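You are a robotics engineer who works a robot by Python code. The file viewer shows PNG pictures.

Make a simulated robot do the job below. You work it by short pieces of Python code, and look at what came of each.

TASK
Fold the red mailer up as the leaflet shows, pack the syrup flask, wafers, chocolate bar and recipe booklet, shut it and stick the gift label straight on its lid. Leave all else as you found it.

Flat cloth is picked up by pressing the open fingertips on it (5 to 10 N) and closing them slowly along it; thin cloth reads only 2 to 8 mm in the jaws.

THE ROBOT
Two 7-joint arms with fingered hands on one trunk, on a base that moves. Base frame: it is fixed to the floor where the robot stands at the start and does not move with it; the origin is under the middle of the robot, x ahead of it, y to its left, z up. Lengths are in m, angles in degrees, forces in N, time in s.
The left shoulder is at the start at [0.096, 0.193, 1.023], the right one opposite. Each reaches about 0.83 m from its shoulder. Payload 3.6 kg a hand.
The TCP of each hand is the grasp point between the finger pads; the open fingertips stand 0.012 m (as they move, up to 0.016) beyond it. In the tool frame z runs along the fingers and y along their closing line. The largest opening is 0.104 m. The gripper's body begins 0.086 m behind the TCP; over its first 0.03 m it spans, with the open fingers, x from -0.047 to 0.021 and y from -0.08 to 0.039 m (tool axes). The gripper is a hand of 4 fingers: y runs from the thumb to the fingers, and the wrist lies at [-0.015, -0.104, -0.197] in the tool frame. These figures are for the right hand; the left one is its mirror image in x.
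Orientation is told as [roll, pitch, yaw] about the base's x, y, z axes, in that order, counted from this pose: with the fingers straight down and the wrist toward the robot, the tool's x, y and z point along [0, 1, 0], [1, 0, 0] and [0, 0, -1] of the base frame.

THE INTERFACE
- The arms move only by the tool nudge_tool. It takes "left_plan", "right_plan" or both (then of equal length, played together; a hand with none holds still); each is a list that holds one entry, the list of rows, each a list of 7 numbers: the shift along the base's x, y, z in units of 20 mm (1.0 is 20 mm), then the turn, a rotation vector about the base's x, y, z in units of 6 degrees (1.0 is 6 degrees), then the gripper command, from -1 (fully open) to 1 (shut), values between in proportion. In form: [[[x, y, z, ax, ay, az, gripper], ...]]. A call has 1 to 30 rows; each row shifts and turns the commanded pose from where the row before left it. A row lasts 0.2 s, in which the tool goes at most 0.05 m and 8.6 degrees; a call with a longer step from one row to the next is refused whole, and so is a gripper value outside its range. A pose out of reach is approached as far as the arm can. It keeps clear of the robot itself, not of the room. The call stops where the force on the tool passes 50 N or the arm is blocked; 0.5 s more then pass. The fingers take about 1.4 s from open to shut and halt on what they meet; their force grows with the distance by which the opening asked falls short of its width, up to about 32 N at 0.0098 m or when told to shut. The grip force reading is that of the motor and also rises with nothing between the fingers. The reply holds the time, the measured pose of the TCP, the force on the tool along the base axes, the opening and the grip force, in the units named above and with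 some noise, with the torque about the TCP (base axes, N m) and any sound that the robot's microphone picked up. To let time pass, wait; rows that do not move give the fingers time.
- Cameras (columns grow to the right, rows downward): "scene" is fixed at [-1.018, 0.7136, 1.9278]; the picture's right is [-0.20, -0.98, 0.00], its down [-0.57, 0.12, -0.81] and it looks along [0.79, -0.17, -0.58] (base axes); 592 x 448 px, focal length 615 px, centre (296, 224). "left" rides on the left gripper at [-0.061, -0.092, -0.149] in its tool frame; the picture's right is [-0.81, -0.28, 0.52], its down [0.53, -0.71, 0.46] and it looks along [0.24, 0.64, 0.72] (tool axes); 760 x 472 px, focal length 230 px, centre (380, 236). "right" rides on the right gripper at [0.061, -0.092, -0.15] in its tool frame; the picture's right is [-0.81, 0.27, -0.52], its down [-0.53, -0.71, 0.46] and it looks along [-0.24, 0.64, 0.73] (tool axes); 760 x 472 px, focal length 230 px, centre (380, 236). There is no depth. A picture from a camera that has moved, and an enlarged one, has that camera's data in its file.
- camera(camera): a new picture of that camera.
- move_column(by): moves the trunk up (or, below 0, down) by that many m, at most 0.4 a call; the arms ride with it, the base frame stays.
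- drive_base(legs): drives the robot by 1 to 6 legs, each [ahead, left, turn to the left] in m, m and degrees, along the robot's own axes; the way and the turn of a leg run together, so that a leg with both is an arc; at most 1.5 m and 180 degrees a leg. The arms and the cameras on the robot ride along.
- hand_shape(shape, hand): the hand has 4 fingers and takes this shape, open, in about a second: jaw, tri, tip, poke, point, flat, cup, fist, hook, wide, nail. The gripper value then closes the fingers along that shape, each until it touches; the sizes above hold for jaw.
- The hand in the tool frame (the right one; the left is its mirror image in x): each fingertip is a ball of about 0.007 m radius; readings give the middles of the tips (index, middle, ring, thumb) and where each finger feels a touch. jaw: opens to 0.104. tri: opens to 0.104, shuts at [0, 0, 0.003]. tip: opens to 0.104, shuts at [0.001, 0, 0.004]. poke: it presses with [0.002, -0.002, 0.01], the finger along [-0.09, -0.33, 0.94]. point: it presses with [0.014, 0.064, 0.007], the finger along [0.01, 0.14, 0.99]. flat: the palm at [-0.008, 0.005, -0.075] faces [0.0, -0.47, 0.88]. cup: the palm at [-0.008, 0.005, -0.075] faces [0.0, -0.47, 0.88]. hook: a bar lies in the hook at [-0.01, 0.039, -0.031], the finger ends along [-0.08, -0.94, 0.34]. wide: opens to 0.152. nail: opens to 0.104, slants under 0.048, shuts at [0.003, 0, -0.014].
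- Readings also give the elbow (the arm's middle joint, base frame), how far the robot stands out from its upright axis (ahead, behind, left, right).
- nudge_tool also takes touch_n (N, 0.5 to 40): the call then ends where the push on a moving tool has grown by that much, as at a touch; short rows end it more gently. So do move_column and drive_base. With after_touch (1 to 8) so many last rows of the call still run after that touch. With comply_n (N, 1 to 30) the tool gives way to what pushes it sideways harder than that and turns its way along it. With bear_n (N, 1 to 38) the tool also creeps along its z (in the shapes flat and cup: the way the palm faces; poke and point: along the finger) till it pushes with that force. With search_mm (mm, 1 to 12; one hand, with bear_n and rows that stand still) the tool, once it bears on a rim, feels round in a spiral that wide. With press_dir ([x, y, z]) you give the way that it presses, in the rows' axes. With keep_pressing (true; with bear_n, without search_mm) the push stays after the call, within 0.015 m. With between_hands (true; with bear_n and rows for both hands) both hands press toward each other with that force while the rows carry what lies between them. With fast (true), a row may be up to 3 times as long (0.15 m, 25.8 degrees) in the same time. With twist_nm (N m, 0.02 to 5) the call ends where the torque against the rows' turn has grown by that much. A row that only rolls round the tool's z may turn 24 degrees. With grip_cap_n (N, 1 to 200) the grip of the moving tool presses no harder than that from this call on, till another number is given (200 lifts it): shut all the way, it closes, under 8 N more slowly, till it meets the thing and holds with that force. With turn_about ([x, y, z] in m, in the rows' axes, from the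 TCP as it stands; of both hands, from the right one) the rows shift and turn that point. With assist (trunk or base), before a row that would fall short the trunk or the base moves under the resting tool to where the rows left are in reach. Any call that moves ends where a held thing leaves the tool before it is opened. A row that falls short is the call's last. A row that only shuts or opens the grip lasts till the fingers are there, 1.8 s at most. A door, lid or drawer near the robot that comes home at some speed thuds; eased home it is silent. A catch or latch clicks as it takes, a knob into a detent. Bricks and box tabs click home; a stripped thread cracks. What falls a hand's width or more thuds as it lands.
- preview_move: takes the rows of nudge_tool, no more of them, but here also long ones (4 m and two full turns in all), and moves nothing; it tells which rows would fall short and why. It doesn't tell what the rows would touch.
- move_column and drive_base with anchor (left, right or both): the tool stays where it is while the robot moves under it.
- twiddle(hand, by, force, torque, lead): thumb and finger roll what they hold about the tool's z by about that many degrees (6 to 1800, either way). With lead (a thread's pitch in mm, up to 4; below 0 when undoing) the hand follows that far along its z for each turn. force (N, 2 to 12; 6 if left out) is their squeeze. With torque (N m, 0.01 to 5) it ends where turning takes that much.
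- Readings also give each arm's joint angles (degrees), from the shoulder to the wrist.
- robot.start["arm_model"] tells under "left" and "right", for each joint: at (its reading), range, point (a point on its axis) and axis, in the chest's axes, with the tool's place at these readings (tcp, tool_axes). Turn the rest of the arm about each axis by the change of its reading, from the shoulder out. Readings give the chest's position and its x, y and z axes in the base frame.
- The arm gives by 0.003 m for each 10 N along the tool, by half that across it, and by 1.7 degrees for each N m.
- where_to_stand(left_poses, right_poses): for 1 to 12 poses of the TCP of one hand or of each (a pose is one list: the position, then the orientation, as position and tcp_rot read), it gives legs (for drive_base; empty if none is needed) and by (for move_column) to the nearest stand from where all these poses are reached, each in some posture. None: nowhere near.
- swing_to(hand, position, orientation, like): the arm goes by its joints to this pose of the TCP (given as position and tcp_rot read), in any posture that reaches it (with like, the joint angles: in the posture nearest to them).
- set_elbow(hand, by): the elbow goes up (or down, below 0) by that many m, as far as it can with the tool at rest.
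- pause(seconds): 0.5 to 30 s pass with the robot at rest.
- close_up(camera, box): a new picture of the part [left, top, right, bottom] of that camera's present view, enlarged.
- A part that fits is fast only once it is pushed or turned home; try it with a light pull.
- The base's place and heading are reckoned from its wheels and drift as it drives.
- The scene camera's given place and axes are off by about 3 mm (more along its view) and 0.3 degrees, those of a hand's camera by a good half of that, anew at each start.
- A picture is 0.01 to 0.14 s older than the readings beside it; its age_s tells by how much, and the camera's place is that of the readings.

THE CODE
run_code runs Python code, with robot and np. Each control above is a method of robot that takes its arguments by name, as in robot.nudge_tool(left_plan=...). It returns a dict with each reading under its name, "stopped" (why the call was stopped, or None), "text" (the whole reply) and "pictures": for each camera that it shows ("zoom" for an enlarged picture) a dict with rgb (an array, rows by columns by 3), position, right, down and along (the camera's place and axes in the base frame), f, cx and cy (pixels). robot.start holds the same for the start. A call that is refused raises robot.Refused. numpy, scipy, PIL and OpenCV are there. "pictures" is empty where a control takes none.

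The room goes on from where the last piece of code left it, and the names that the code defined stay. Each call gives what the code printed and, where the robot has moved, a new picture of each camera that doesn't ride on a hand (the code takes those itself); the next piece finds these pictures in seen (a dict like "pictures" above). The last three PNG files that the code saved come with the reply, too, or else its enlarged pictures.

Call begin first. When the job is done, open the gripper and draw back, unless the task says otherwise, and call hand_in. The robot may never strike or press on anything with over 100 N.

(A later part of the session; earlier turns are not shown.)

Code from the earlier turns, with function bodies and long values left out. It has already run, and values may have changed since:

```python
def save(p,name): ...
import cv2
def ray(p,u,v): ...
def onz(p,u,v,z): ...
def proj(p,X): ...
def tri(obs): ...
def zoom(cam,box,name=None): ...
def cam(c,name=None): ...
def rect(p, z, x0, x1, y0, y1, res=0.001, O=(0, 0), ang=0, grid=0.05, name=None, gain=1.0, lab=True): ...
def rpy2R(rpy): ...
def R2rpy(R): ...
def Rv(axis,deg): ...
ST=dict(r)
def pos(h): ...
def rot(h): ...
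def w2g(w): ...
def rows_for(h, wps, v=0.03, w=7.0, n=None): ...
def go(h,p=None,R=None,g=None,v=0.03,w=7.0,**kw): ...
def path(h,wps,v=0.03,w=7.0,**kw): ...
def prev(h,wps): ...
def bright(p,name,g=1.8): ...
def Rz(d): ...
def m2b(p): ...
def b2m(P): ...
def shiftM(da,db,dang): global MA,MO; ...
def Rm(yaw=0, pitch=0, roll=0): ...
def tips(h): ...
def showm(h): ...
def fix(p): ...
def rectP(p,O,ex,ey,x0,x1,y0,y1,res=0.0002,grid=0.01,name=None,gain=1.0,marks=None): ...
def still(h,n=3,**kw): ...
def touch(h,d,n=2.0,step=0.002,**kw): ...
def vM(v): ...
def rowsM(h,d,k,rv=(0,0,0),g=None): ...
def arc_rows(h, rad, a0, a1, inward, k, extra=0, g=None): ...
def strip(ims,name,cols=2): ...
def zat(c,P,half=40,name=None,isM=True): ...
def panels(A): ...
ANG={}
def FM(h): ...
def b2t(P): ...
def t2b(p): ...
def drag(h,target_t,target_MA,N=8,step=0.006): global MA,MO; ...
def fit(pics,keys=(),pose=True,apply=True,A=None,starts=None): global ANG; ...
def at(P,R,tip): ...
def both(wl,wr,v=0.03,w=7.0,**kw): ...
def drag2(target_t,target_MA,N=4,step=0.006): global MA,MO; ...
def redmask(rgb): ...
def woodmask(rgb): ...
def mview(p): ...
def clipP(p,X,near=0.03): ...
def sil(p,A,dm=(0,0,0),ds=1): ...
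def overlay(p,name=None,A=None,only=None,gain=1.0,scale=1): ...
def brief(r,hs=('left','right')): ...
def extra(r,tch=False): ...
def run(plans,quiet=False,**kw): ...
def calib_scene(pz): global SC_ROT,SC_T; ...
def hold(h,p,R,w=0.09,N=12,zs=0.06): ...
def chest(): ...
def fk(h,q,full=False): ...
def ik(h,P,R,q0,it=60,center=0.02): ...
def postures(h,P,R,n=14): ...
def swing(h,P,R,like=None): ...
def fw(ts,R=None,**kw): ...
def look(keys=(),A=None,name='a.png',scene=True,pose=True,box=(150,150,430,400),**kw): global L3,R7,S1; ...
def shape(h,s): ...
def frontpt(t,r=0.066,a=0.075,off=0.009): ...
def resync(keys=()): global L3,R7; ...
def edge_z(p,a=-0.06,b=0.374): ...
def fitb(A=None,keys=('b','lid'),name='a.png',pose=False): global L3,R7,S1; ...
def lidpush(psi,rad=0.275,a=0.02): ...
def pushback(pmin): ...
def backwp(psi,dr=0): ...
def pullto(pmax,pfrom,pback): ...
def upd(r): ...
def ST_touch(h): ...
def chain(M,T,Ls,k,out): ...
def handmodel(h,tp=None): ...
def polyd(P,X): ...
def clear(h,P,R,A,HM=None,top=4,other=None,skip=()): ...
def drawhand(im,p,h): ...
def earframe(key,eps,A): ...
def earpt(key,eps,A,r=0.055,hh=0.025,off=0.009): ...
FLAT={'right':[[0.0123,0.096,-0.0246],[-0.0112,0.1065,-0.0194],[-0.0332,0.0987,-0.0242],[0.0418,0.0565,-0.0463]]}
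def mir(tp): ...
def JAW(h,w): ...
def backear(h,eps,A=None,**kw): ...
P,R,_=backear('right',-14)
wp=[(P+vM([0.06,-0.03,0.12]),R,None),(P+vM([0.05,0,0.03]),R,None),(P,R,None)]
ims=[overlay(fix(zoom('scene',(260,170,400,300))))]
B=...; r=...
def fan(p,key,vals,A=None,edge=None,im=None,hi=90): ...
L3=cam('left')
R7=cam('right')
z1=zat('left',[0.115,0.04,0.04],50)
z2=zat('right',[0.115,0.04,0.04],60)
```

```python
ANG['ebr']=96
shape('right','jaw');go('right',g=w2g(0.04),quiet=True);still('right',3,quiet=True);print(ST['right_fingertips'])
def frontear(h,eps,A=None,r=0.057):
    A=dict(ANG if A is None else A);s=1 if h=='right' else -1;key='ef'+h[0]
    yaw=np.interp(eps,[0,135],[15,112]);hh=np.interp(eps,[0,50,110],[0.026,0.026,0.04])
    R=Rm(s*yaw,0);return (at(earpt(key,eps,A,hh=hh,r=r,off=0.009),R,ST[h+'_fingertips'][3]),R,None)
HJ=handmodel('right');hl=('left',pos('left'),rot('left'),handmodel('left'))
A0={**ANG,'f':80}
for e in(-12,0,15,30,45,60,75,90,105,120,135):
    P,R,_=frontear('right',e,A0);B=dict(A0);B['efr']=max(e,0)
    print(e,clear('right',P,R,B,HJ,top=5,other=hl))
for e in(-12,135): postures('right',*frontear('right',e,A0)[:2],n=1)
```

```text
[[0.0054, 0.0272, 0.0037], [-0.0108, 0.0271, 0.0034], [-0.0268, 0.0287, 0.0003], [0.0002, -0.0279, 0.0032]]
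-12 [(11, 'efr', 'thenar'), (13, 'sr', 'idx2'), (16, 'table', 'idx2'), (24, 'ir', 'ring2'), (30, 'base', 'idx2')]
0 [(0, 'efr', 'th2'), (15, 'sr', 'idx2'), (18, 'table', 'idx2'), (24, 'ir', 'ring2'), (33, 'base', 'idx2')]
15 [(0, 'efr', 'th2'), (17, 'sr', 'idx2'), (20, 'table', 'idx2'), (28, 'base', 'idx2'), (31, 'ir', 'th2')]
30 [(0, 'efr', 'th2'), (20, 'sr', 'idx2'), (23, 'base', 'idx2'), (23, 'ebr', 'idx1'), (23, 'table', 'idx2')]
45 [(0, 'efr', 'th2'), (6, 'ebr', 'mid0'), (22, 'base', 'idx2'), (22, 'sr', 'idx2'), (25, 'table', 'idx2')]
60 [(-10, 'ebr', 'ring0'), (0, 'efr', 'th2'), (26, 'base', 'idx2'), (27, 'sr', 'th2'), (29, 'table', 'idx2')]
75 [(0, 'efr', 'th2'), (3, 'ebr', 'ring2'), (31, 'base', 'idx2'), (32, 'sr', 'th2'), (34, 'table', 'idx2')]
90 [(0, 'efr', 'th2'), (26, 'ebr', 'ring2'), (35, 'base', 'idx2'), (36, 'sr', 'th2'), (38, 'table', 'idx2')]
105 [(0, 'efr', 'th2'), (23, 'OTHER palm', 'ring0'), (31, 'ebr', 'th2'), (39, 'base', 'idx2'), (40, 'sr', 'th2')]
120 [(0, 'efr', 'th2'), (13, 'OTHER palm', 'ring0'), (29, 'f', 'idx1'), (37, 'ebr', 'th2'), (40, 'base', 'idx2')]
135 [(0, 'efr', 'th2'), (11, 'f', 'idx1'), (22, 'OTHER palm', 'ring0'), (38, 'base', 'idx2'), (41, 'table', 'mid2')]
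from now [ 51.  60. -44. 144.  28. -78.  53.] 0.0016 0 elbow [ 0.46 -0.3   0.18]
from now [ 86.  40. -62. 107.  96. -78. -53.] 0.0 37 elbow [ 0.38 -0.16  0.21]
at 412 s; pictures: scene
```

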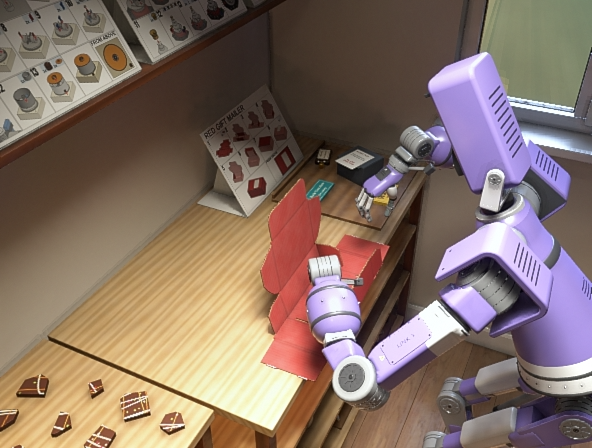

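```python
go('right',g=w2g(0.055),quiet=True);still('right',3,quiet=True)
def frontear(h,eps,A=None,r=0.057):
    A=dict(ANG if A is None else A);s=1 if h=='right' else -1;key='ef'+h[0]
    yaw=np.interp(eps,[0,30,60,135],[50,72,90,104]);hh=np.interp(eps,[0,50,110],[0.03,0.03,0.04])
    R=Rm(s*yaw,0);return (at(earpt(key,eps,A,hh=hh,r=r,off=0.009),R,ST[h+'_fingertips'][3]),R,None)
HJ=handmodel('right')
for e in(-12,0,15,30,45,60,75,90,105,120,135):
    P,R,_=frontear('right',e,A0);B=dict(A0);B['efr']=max(e,0)
    print(e,clear('right',P,R,B,HJ,top=5,other=hl))
for e in(-12,135): postures('right',*frontear('right',e,A0)[:2],n=1)
```

```text
-12 [(9, 'efr', 'th1'), (10, 'f', 'idx2'), (16, 'base', 'idx2'), (16, 'sr', 'idx2'), (19, 'table', 'mid2')]
0 [(-2, 'efr', 'th1'), (18, 'base', 'idx2'), (18, 'sr', 'idx2'), (21, 'f', 'idx2'), (21, 'table', 'idx2')]
15 [(-1, 'efr', 'th1'), (19, 'ebr', 'ring1'), (20, 'base', 'idx2'), (21, 'sr', 'mid2'), (23, 'table', 'idx2')]
30 [(0, 'efr', 'th1'), (16, 'ebr', 'ring2'), (23, 'base', 'idx2'), (24, 'sr', 'th2'), (26, 'table', 'idx2')]
45 [(0, 'efr', 'th2'), (16, 'ebr', 'ring2'), (25, 'base', 'idx2'), (27, 'sr', 'th2'), (28, 'table', 'idx2')]
60 [(0, 'efr', 'th2'), (27, 'ebr', 'ring2'), (29, 'base', 'idx2'), (30, 'f', 'idx2'), (30, 'sr', 'th2')]
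75 [(0, 'efr', 'th2'), (33, 'base', 'idx2'), (34, 'f', 'idx2'), (34, 'sr', 'th2'), (35, 'table', 'idx2')]
90 [(0, 'efr', 'th2'), (26, 'OTHER palm', 'ring0'), (34, 'ebr', 'th2'), (35, 'f', 'idx2'), (36, 'base', 'idx2')]
105 [(0, 'efr', 'th2'), (13, 'OTHER palm', 'ring0'), (31, 'ebr', 'th2'), (33, 'f', 'idx2'), (38, 'base', 'idx2')]
120 [(0, 'efr', 'th2'), (7, 'OTHER palm', 'ring0'), (26, 'f', 'idx2'), (37, 'ebr', 'th2'), (39, 'base', 'idx2')]
135 [(0, 'efr', 'th2'), (12, 'OTHER palm', 'ring0'), (15, 'f', 'idx2'), (37, 'base', 'idx2'), (41, 'table', 'mid2')]
from now [ 51.  62. -39. 137.  55. -63.  11.] 0.0 7 elbow [ 0.47 -0.3   0.2 ]
from now [ 84.  40. -60. 110.  91. -76. -44.] 0.0 34 elbow [ 0.38 -0.17  0.2 ]
at 413 s; pictures: scene
```

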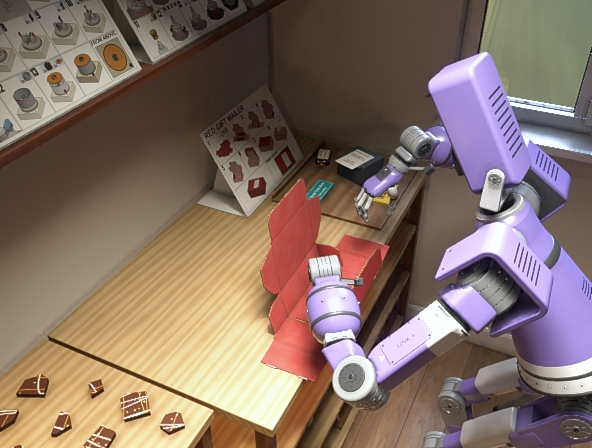

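```python
go('left',pos('left')+[0,0,0.015],g=w2g(0.08),quiet=True)
hold('left',[-0.06,-0.003],Rm(-65),0.07,18,zs=0.03)
ix=np.array(ST['right_fingertips'][0]);Rr=Rm(50,0)
wp=[(at([0.095,-0.043,0.115],Rr,ix),Rr,None),(at([0.095,-0.043,0.058],Rr,ix),Rr,None),(at([0.095,-0.079,0.058],Rr,ix),Rr,None)]
for w_ in wp[:2]: print(clear('right',w_[0],Rr,ANG,HJ,other=('left',pos('left'),rot('left'),None)))
print(clear('right',wp[2][0],Rr,{**ANG,'f':78},HJ))
r=prev('right',wp)
if 'every row' in r['text']:
    path('right',wp[:1],quiet=True);path('right',wp[1:2],0.015,quiet=True)
    run({'right':rows_for('right',wp[2:],0.004)+rowsM('right',[0,0,0],3)})
    go('right',at([0.095,-0.066,0.058],Rr,ix),v=0.005,quiet=True)
    L3=cam('left');R7=cam('right')
    strip([fan(L3,'f',[70,80,90],hi=80),fan(R7,'f',[70,80,90],hi=80)],'a.png')
```

```text
t=417.0 stopped=None
 left M=[-0.0618 -0.003   0.0152] rpy=[0.4, -0.4, -11.0] FM=[-2.4 -1.1 17.6] w=0.0699 gf=0.1
 left_touch: [[-0.0101, 0.0439, 0.0116], [0.0081, 0.0399, 0.012], -, [-0.0044, -0.0494, 0.0112]]
[(33, 'f', 'idx2'), (39, 'efr', 'th2'), (49, 'ebr', 'ring2'), (105, 'base', 'idx2')]
[(8, 'efr', 'th2'), (13, 'f', 'idx1'), (24, 'ebr', 'ring1'), (48, 'base', 'idx2')]
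[(1, 'f', 'idx2'), (13, 'efr', 'idx2'), (48, 'base', 'idx2'), (50, 'sr', 'mid2')]
every row is in reach
right fingertips at the last pose, as now bent (base frame): [[0.184, 0.253, 0.858], [0.201, 0.258, 0.858], [0.216, 0.262, 0.862], [0.206, 0.188, 0.859]]
t=422.3 stopped=None
 right M=[ 0.1254 -0.0952  0.0629] rpy=[-0.1, 0.0, 103.6] FM=[0.1 0.5 0.2] w=0.0549 gf=0.1
 left_touch: [-, [0.0082, 0.0415, 0.0118], -, [-0.0039, -0.0482, 0.011]] | right_touch: [[0.0113, 0.0306, 0.0048], -, -, -]
at 423 s; pictures: scene, a.png
```

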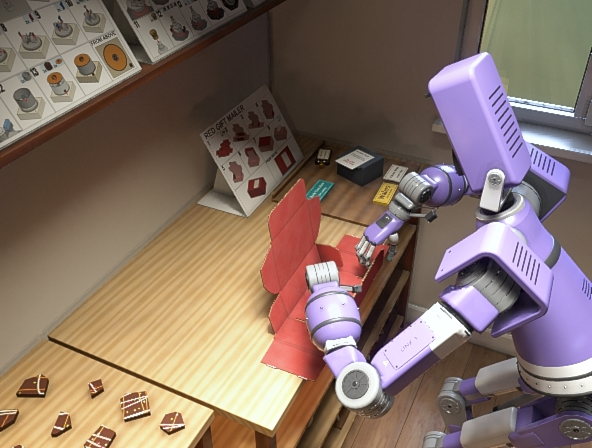

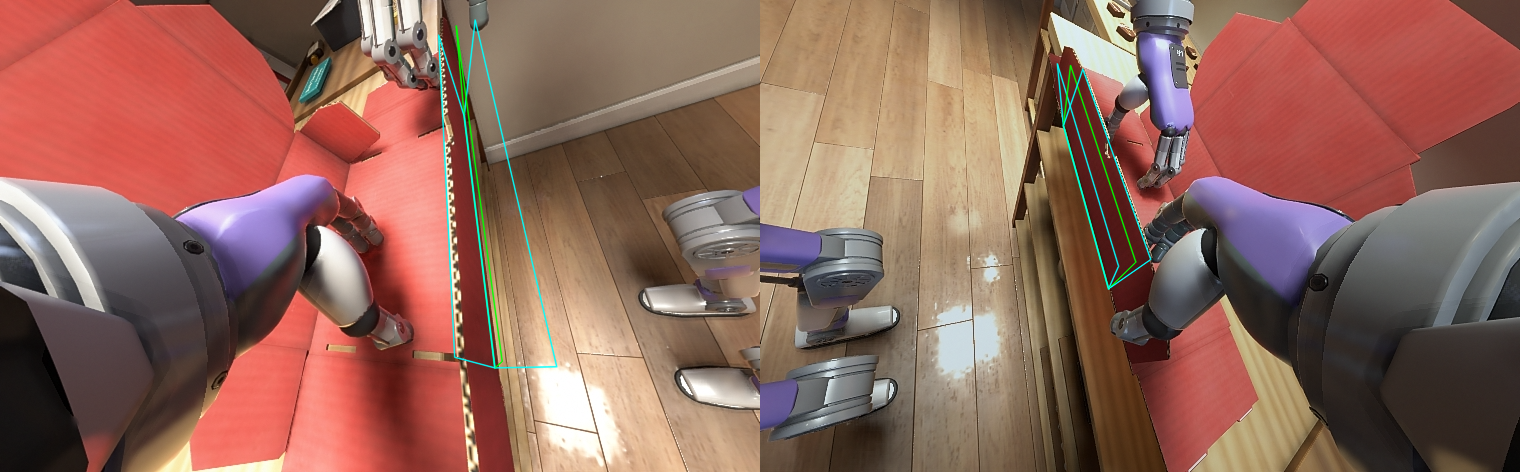

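```python
run({'right':rows_for('right',[(at([0.095,-0.091,0.058],Rr,ix),Rr,None)],0.004)+rowsM('right',[0,0,0],3)})
i1=fan(cam('right'),'f',[60,70,80],hi=70)
go('right',at([0.095,-0.062,0.058],Rr,ix),v=0.005);still('right',2,quiet=True)
L3=cam('left');R7=cam('right')
strip([i1,fan(L3,'f',[70,80,90],hi=80),fan(R7,'f',[70,80,90],hi=80)],'a.png')
```

```text
t=425.1 stopped=None
 right M=[ 0.126  -0.1004  0.0607] rpy=[0.3, -0.4, 104.1] FM=[ 0.6  1.6 -0.2] w=0.0554 gf=0.1
 left_touch: [-, [0.0081, 0.0441, 0.0119], -, [-0.0041, -0.0499, 0.0109]] | right_touch: [[0.0095, 0.0308, 0.0048], -, -, -] | right hand out of reach, approached as far as the arm can: row 6 (row 6: joint 4 at its end (1 is at the shoulder); short by 0.004 m and 0.0 degrees)
t=426.6 stopped=None
 right M=[ 0.1246 -0.0815  0.0635] rpy=[0.3, -0.4, 104.2] FM=[-0.1  0.2  0. ] w=0.0548 gf=0.1
 left_touch: [[-0.0096, 0.0432, 0.0114], [0.0078, 0.0397, 0.012], -, [-0.0039, -0.0457, 0.0109]]
at 427 s; pictures: scene, a.png
```

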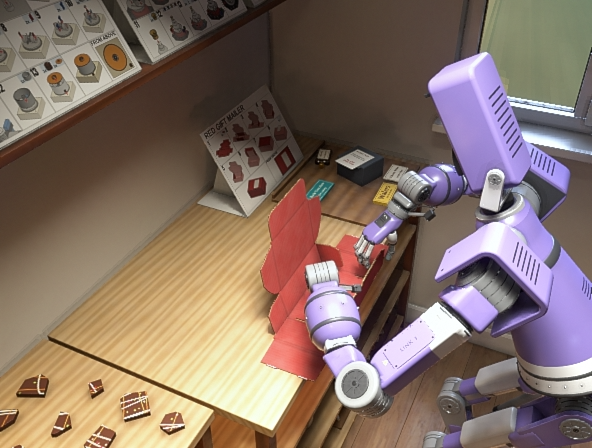

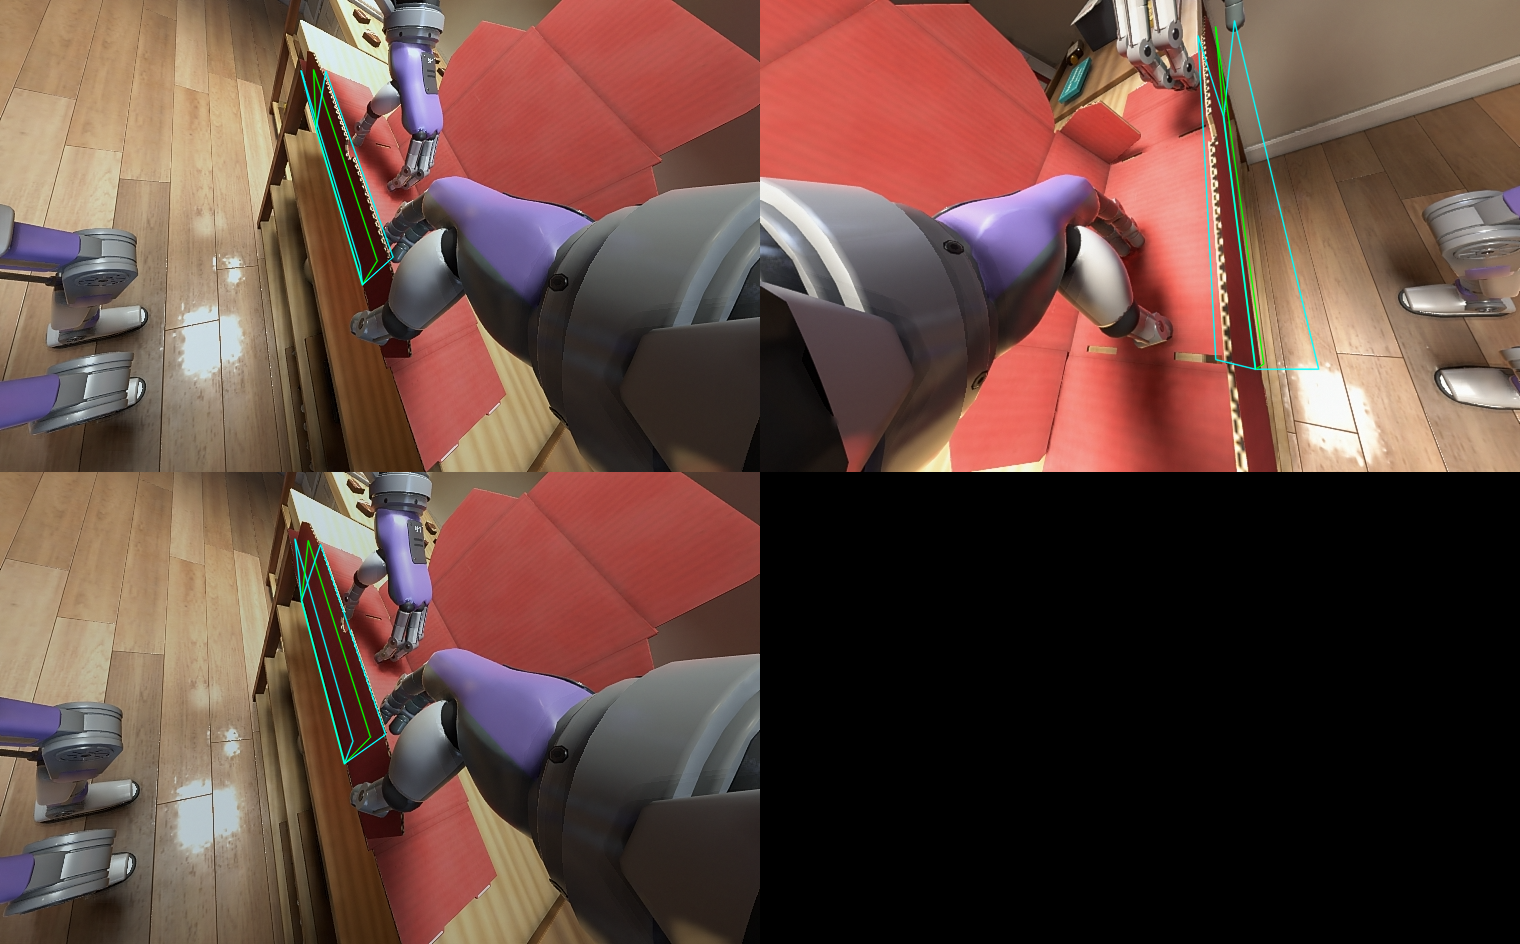

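```python
ANG['f']=88
def frontear(h,eps,A=None,r=0.057):
    A=dict(ANG if A is None else A);s=1 if h=='right' else -1;key='ef'+h[0];A['f']=np.interp(eps,[0,20,90,135],[88,92,90,88])
    yaw=np.interp(eps,[-8,0,30,60,135],[44,46,70,90,104]);hh=np.interp(eps,[0,50,110],[0.024,0.026,0.036])
    R=Rm(s*yaw,0);return (at(earpt(key,eps,A,hh=hh,r=r,off=0.009),R,ST[h+'_fingertips'][3]),R,None)
hl=('left',pos('left'),rot('left'),handmodel('left'))
for e in(-7,0,15,30,60,90,120,135):
    P,R,_=frontear('right',e);B=dict(ANG);B['efr']=max(e,0)
    print(e,clear('right',P,R,B,HJ,top=4,other=hl))
r=prev('right',[frontear('right',e) for e in(-7,0,15,30,60,90,120,135)])
ims=[]
if 'every row' in r['text']:
  go('right',*frontear('right',-7)[:2],v=0.006,quiet=True)
  for e0_,e1_ in((-5,20),(25,50),(55,90),(95,135)):
    r=run({'right':rows_for('right',[frontear('right',e) for e in range(e0_,e1_+1,5)],0.008,5)+rowsM('right',[0,0,0],3)})
    B=dict(ANG);B['efr']=e1_
    ims.append(overlay(cam('right' if e1_<60 else 'left'),A=B))
    if np.linalg.norm(FM('right'))>7 or r['stopped']: break
  strip(ims,'a.png')
```

```text
-7 [(7, 'efr', 'th2'), (13, 'base', 'idx2'), (13, 'sr', 'idx2'), (16, 'table', 'idx2')]
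0 [(0, 'efr', 'th2'), (13, 'base', 'idx2'), (13, 'sr', 'idx2'), (16, 'table', 'idx2')]
15 [(-1, 'efr', 'th2'), (12, 'ebr', 'ring1'), (14, 'base', 'idx2'), (15, 'sr', 'mid2')]
30 [(-1, 'efr', 'th2'), (5, 'ebr', 'ring2'), (14, 'base', 'idx2'), (16, 'sr', 'th2')]
60 [(0, 'efr', 'th2'), (17, 'base', 'idx2'), (18, 'sr', 'th2'), (19, 'table', 'idx2')]
90 [(0, 'efr', 'th2'), (22, 'base', 'idx2'), (24, 'ebr', 'th2'), (24, 'sr', 'th2')]
120 [(1, 'efr', 'th2'), (18, 'OTHER idx0', 'ring1'), (24, 'f', 'idx0'), (27, 'base', 'idx2')]
135 [(0, 'efr', 'th2'), (13, 'f', 'idx0'), (14, 'OTHER palm', 'ring0'), (27, 'base', 'idx2')]
every row is in reach
right fingertips at the last pose, as now bent (base frame): [[0.136, 0.321, 0.838], [0.141, 0.337, 0.838], [0.147, 0.352, 0.842], [0.202, 0.301, 0.839]]
t=431.1 stopped=None
 right M=[ 0.1404 -0.0471  0.0281] rpy=[0.1, -0.2, 115.5] FM=[-0.1 -0.8 -0.5] w=0.0557 gf=0.0
 left_touch: [[-0.0096, 0.0439, 0.0119], [0.0081, 0.0411, 0.0119], -, [-0.0048, -0.0464, 0.0103]] | right_touch: [-, -, -, [-0.0045, -0.0311, 0.0038]]
t=433.1 stopped=None
 right M=[ 0.1212 -0.0346  0.031 ] rpy=[0.1, 0.0, 137.3] FM=[ 1.1 -1.5  0.7] w=0.0563 gf=0.1
 left_touch: [[-0.0094, 0.0434, 0.0122], [0.0078, 0.041, 0.0129], -, [-0.0034, -0.0456, 0.0103]] | right_touch: [-, -, -, [-0.0041, -0.0294, 0.0045]]
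t=435.4 stopped=None
 right M=[ 0.0897 -0.0218  0.0346] rpy=[0.0, 0.2, 149.1] FM=[ 0.4  0.6 -0.4] w=0.0552 gf=0.1
 left_touch: [[-0.0099, 0.0441, 0.012], [0.0081, 0.0412, 0.0118], -, [-0.0037, -0.0462, 0.0112]] | right_touch: [-, -, -, [-0.0012, -0.0286, 0.0025]]
t=437.9 stopped=None
 right M=[ 0.0454 -0.04    0.0437] rpy=[-0.1, 0.1, 157.8] FM=[1.4 0.9 0.7] w=0.0555 gf=0.0
 left_touch: [[-0.0094, 0.0428, 0.0115], [0.0082, 0.0406, 0.0116], -, [-0.0041, -0.0461, 0.0105]] | right_touch: [-, -, -, [0.0036, -0.0298, 0.0028]]
at 438 s; pictures: scene, a.png
```

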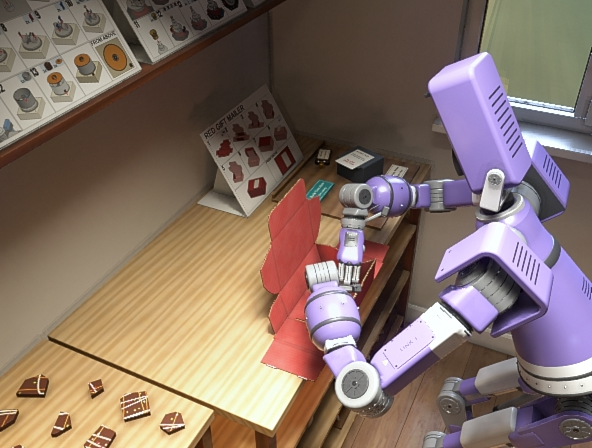

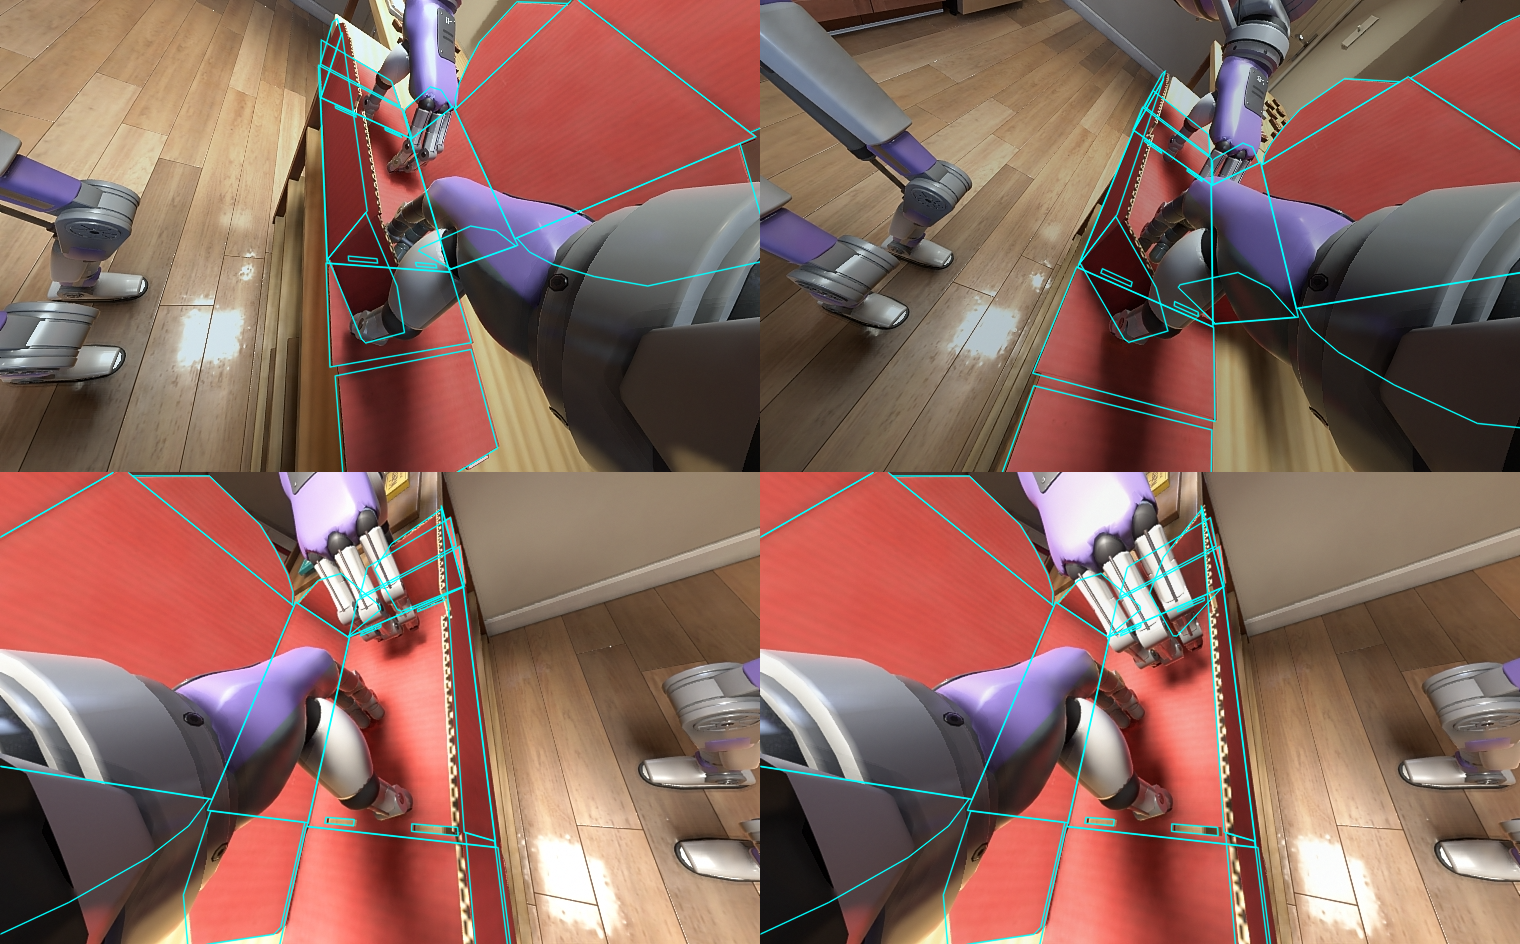

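```python
path('right',[frontear('right',e) for e in range(130,74,-5)],0.008,5,quiet=True)
go('right',pos('right')+vM([0.0,0,0.08]),v=0.015,quiet=True)
go('right',m2b([0.2,-0.03,0.15]),Rm(50,0),quiet=True)
ANG['efr']=96
L3=cam('left');R7=cam('right');fit([L3,R7],keys=['b'])
z1=zat('left',[0.115,-0.03,0.04],50);z2=zat('right',[0.115,-0.03,0.04],60)
strip([fan(z1,'efr',[80,90,100]),fan(z2,'efr',[80,90,100]),overlay(L3),overlay(R7)],'a.png')
```

```text
fit [ 0.0001 -0.0009  0.0422] {'b': np.float64(72.0)} -0.907
at 444 s; pictures: scene, a.png
```

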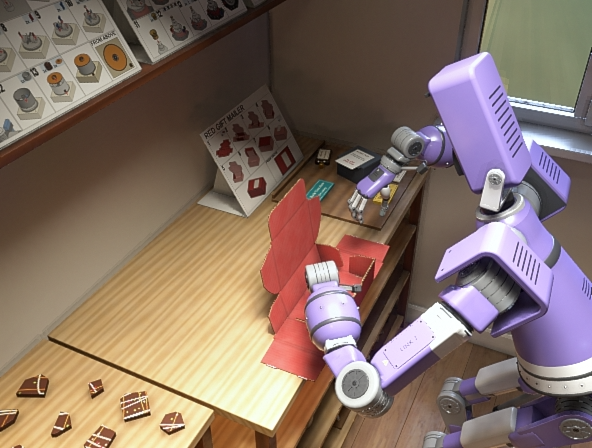

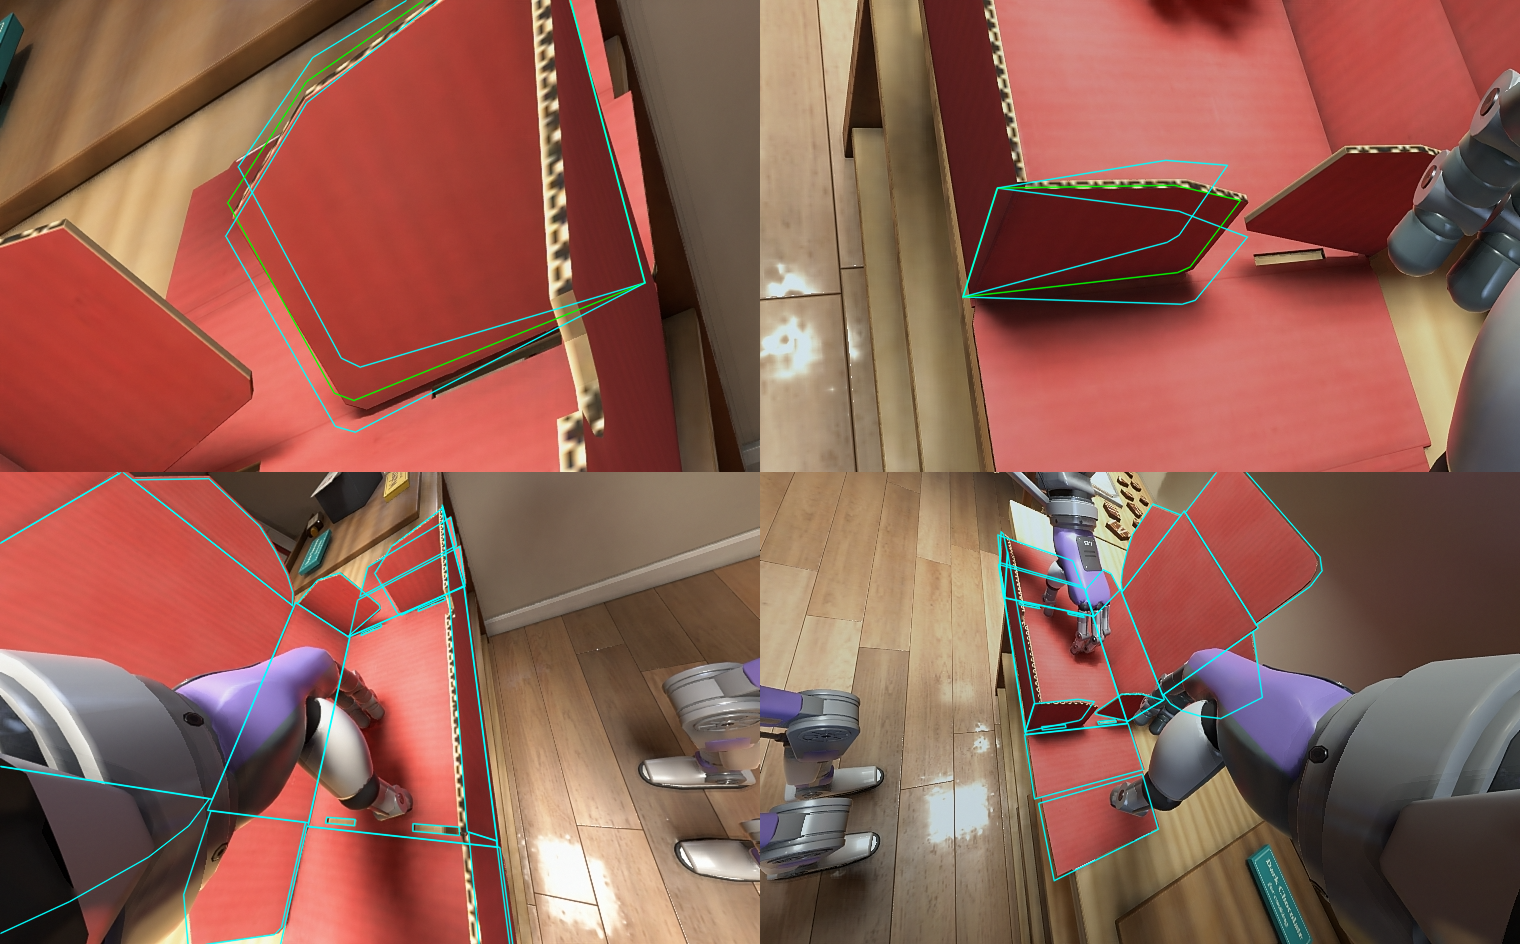

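```python
ANG['efr']=91
HR=handmodel('right',JAW('right',0.06));holdR=(m2b([0.05,-0.002,0.014]),Rm(38))
print('hold',clear('right',*holdR,ANG,HR,skip=('base',),top=6))
go('left',pos('left')+[0,0,0.015],g=w2g(0.08),quiet=True)
go('left',m2b([-0.07,-0.01,0.13]),quiet=True)
go('left',m2b([-0.27,-0.03,0.16]),Rm(-60,0),g=w2g(0.055),quiet=True);still('left',2,quiet=True)
HJL=handmodel('left');A1={**ANG,'ebl':96}
for e in(-7,0,15,30,60,90,120,135):
    P,R,_=frontear('left',e,A1);B=dict(A1);B['efl']=max(e,0)
    print(e,clear('left',P,R,B,HJL,top=4,other=('right',*holdR,HR)))
HFL=handmodel('left',FLAT['left'])
for e in(-12,0,45,90,135):
    P,R,_=backear('left',e);B=dict(ANG);B['ebl']=max(e,0)
    print(e,clear('left',P,R,B,HFL,top=4,other=('right',*holdR,HR)))
for e in(-14,135): postures('left',*backear('left',e)[:2],n=1)
```

```text
hold [(2, 'table', 'mid2'), (23, 'b', 'ring1'), (26, 'efr', 'thenar'), (28, 'f', 'thenar'), (31, 'ebr', 'palm'), (37, 'sr', 'th2')]
-7 [(7, 'efl', 'th2'), (13, 'sl', 'mid2'), (14, 'base', 'idx2'), (16, 'table', 'mid2')]
0 [(0, 'efl', 'th2'), (13, 'sl', 'mid2'), (14, 'base', 'idx2'), (16, 'table', 'mid2')]
15 [(-1, 'efl', 'th2'), (14, 'base', 'mid2'), (14, 'ebl', 'ring1'), (14, 'sl', 'mid2')]
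30 [(-1, 'efl', 'th2'), (6, 'ebl', 'ring2'), (14, 'base', 'mid2'), (16, 'sl', 'th2')]
60 [(0, 'efl', 'th2'), (17, 'base', 'mid2'), (18, 'sl', 'th2'), (19, 'table', 'mid2')]
90 [(0, 'efl', 'th2'), (22, 'base', 'mid2'), (24, 'sl', 'th2'), (25, 'ebl', 'th2')]
120 [(1, 'efl', 'th2'), (23, 'f', 'idx0'), (25, 'OTHER palm', 'ring0'), (27, 'base', 'mid2')]
135 [(0, 'efl', 'th2'), (12, 'f', 'idx0'), (22, 'OTHER palm', 'ring0'), (27, 'base', 'mid2')]
-12 [(6, 'ebl', 'idx0'), (7, 'table', 'mid2'), (24, 'sl', 'idx2'), (31, 'il', 'th2')]
0 [(-5, 'ebl', 'idx1'), (11, 'table', 'mid2'), (18, 'sl', 'idx2'), (34, 'il', 'idx2')]
45 [(0, 'ebl', 'idx2'), (21, 'sl', 'mid2'), (24, 'table', 'mid2'), (30, 'b', 'mid2')]
90 [(0, 'ebl', 'idx2'), (21, 'b', 'ring2'), (33, 'dl', 'ring2'), (36, 'base', 'mid2')]
135 [(0, 'ebl', 'mid2'), (16, 'b', 'ring2'), (33, 'dl', 'ring2'), (33, 'lid', 'ring2')]
from now [ 90.  36. -50.  47.  95. -88. -91.] 0.0 27 elbow [-0.35 -0.15  0.22]
from now [ 90.  54. -66. 125.  65. -82.  33.] 0.0 19 elbow [-0.43 -0.21  0.25]
at 449 s; pictures: scene
```

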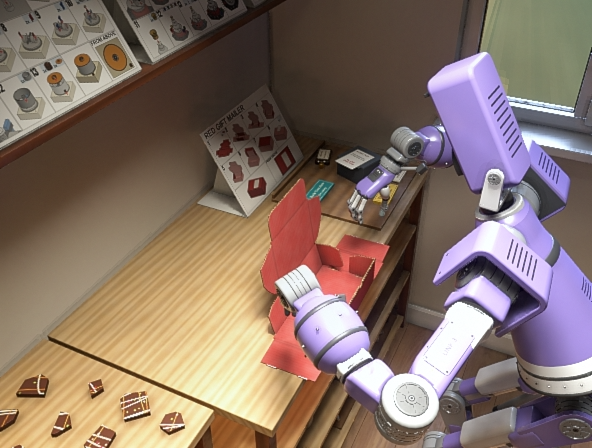

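```python
go('right',m2b([0.06,-0.01,0.14]),Rm(38),g=w2g(0.06),quiet=True)
hold('right',[0.05,-0.002],Rm(38),0.06,18,zs=0.13)
L3=cam('left');R7=cam('right');fit([L3,R7],keys=['b'])
shape('left','flat');still('left',3,quiet=True)
P,R,_=backear('left',-18)
wp=[(P+vM([-0.06,-0.03,0.12]),R,None),(P+vM([-0.05,0,0.03]),R,None),(P,R,None)]
r=prev('left',wp+[backear('left',e) for e in range(0,136,15)])
if 'every row' in r['text']:
  path('left',wp[:2],quiet=True);path('left',wp[2:],0.01,quiet=True)
  ims=[overlay(fix(zoom('scene',(200,230,360,380))))]
  for es in(range(-10,46,5),range(50,91,5),[*range(95,131,5),133]):
    r=run({'left':rows_for('left',[backear('left',e) for e in es],0.008,5)+rowsM('left',[0,0,0],3)})
    B=dict(ANG);B['ebl']=es[-1]
    ims.append(overlay(cam('left' if es[-1]<60 else 'right'),A=B))
    if np.linalg.norm(FM('left'))>7 or r['stopped']: break
  strip(ims,'a.png')
```

```text
t=455.4 stopped=None
 right M=[ 0.0481 -0.0018  0.0149] rpy=[-0.2, -0.2, 92.2] FM=[ 0.7 -0.7 17.2] w=0.06 gf=0.0
 right_touch: [[0.0096, 0.0397, 0.0118], [-0.0084, 0.0358, 0.0117], -, [0.0034, -0.0442, 0.011]]
fit [0.0007 0.0018 0.0337] {'b': np.float64(73.7)} -0.895
every row is in reach
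left fingertips at the last pose, as now bent (base frame): [[0.111, 0.457, 0.853], [0.111, 0.48, 0.845], [0.095, 0.498, 0.852], [0.094, 0.419, 0.886]]
t=466.7 stopped=None
 left M=[-0.2582  0.0562  0.0119] rpy=[0.0, 0.0, -32.0] FM=[-0.   1.2  1. ] w=0.0 gf=0.0
 left_touch: [[-0.0163, 0.1037, -0.0241], -, -, -] | right_touch: [-, [-0.0074, 0.0354, 0.0117], -, [0.0039, -0.0411, 0.0117]]
t=470.7 stopped=None
 left M=[-0.2192  0.0054  0.0413] rpy=[0.3, 8.2, -11.9] FM=[-2.2  0.4 -0.7] w=0.0 gf=0.0
 left_touch: [[-0.0175, 0.1051, -0.0243], [0.0062, 0.1134, -0.0167], -, -] | right_touch: [[0.0101, 0.0348, 0.0111], [-0.0084, 0.0348, 0.0117], -, [0.0035, -0.0419, 0.0113]]
t=475.4 stopped=None
 left M=[-0.1495 -0.0356  0.0587] rpy=[-0.1, 17.5, 20.5] FM=[-2.  -1.1  2. ] w=0.0962 gf=0.2
 left_touch: [-, [0.0051, 0.1143, -0.0183], -, -] | right_touch: [[0.0093, 0.0362, 0.0106], [-0.0079, 0.0348, 0.0099], -, [0.0037, -0.0414, 0.011]]
at 475 s; pictures: scene, a.png
```

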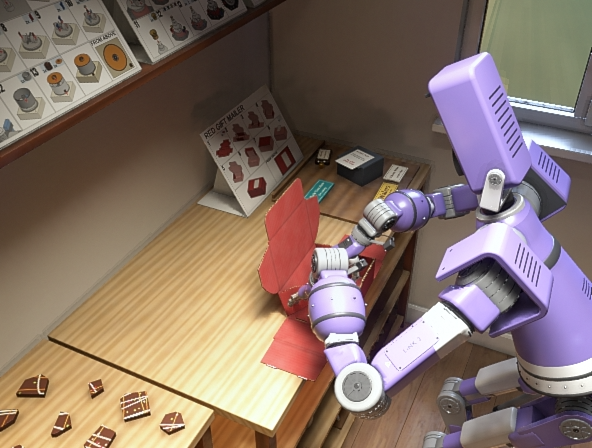

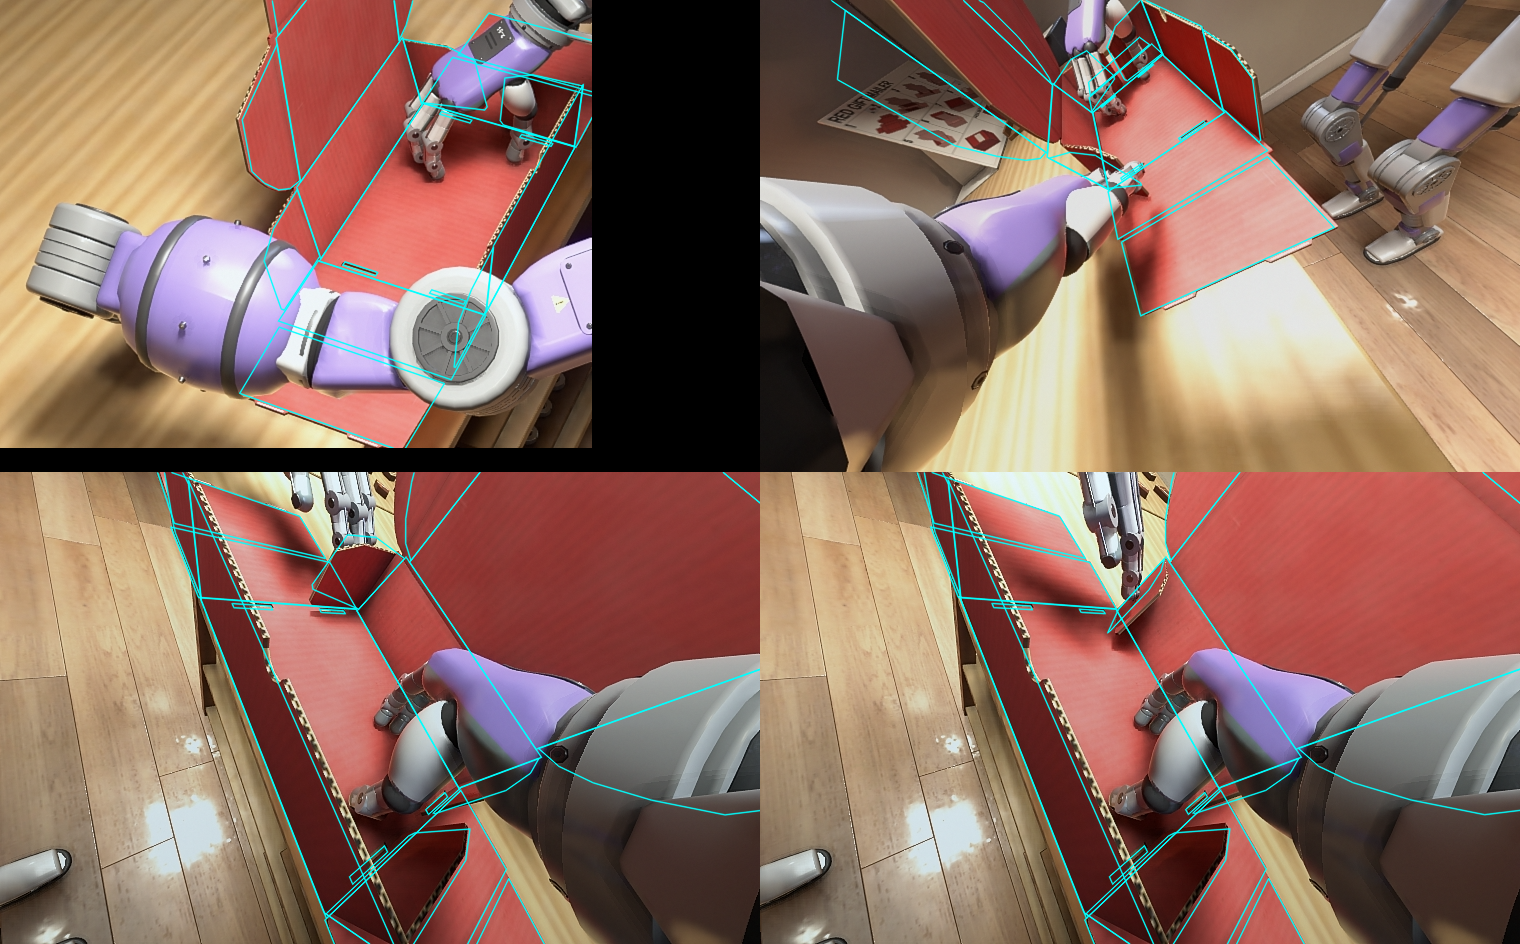

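```python
path('left',[backear('left',e) for e in range(130,64,-5)],0.008,5,quiet=True)
go('left',pos('left')+vM([-0.04,-0.02,0.06]),quiet=True)
go('left',m2b([-0.2,-0.05,0.16]),Rm(-45,0),quiet=True)
shape('left','jaw');go('left',g=w2g(0.055),quiet=True);still('left',2,quiet=True)
ANG['ebl']=96
L3=cam('left');R7=cam('right');fit([L3,R7],keys=['b'])
z1=zat('left',[-0.115,0.04,0.04],60);z2=zat('right',[-0.115,0.04,0.04],50)
strip([fan(z1,'ebl',[80,90,100]),fan(z2,'ebl',[80,90,100]),overlay(L3),overlay(R7)],'a.png')
```

```text
fit [0.001  0.0016 0.0179] {'b': np.float64(73.3)} -0.915
at 487 s; pictures: scene, a.png
```

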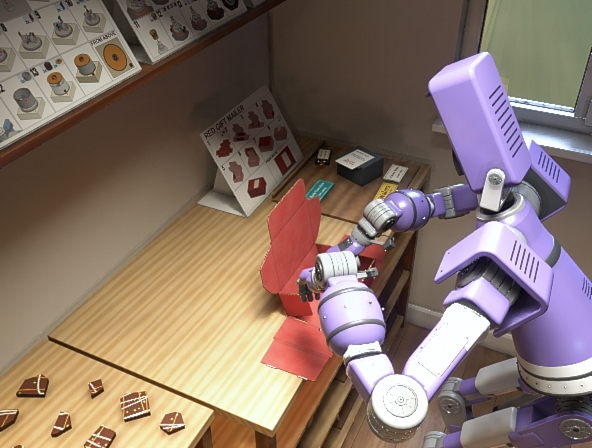

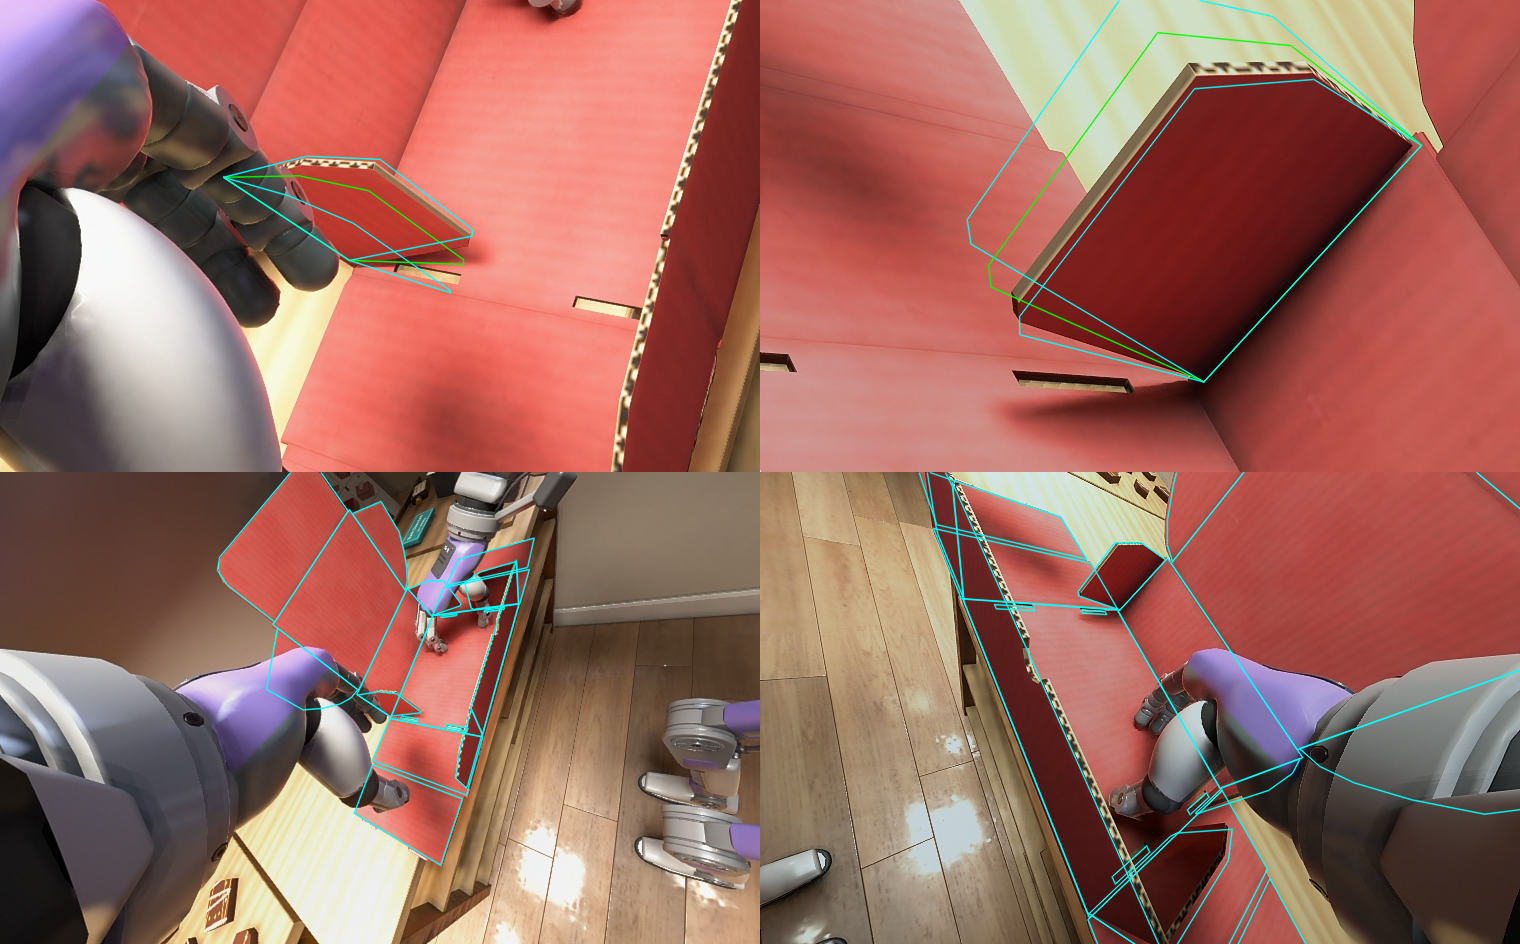

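```python
ANG['ebl']=98;shiftM(0,-0.002,0)
P,R,_=frontear('left',-10)
wp=[(P+vM([0,0,0.075]),R,None),(P,R,None)]
r=prev('left',wp+[frontear('left',e) for e in(0,15,30,60,90,120,135)])
ims=[]
if 'every row' in r['text']:
  path('left',wp[:1],quiet=True);path('left',wp[1:],0.012)
  for e0_,e1_ in((-5,20),(25,50),(55,90),(95,135)):
    r=run({'left':rows_for('left',[frontear('left',e) for e in range(e0_,e1_+1,5)],0.008,5)+rowsM('left',[0,0,0],3)})
    B=dict(ANG);B['efl']=e1_
    ims.append(overlay(cam('left' if e1_<60 else 'right'),A=B))
    if np.linalg.norm(FM('left'))>7 or r['stopped']: break
  strip(ims,'a.png')
```

```text
every row is in reach
left fingertips at the last pose, as now bent (base frame): [[0.112, 0.338, 0.838], [0.125, 0.348, 0.838], [0.138, 0.358, 0.842], [0.072, 0.395, 0.839]]
t=490.0 stopped=None
 left M=[-0.1453 -0.0709  0.0277] rpy=[-0.2, -0.2, 9.6] FM=[0.6 0.3 0. ] w=0.0548 gf=0.1
 right_touch: [[0.0093, 0.0361, 0.0103], [-0.008, 0.0351, 0.011], -, [0.0044, -0.0419, 0.0113]]
t=492.3 stopped=None
 left M=[-0.1408 -0.0492  0.0284] rpy=[0.2, 0.1, -7.8] FM=[ 0.6 -0.6 -0.7] w=0.0551 gf=0.0
 left_touch: [-, -, -, [0.0039, -0.0304, 0.0021]] | right_touch: [[0.0104, 0.0364, 0.0112], [-0.0071, 0.0354, 0.0112], -, [0.0041, -0.0417, 0.0104]]
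t=494.2 stopped=None
 left M=[-0.123  -0.0332  0.028 ] rpy=[-0.1, -0.1, -29.5] FM=[-1.4 -2.   0. ] w=0.0553 gf=0.0
 left_touch: [-, -, -, [0.0037, -0.0295, 0.0032]] | right_touch: [[0.0102, 0.037, 0.011], [-0.0081, 0.0357, 0.0116], -, [0.0037, -0.0421, 0.0108]]
t=496.5 stopped=None
 left M=[-0.0876 -0.0242  0.038 ] rpy=[0.0, 0.1, -41.7] FM=[-1.1 -0.2  0.5] w=0.0549 gf=0.2
 left_touch: [-, -, -, [-0.0003, -0.028, 0.0034]] | right_touch: [[0.0094, 0.0377, 0.0104], [-0.0087, 0.0351, 0.0117], -, [0.0041, -0.0422, 0.0112]]
t=499.0 stopped=None
 left M=[-0.0464 -0.0401  0.044 ] rpy=[-0.2, 0.0, -50.2] FM=[-1.9  0.6  0.2] w=0.0552 gf=0.0
 left_touch: [-, -, -, [-0.0031, -0.0297, 0.003]] | right_touch: [[0.0101, 0.0373, 0.0107], [-0.0075, 0.0346, 0.0107], -, [0.004, -0.0429, 0.0111]]
at 499 s; pictures: scene, a.png
```

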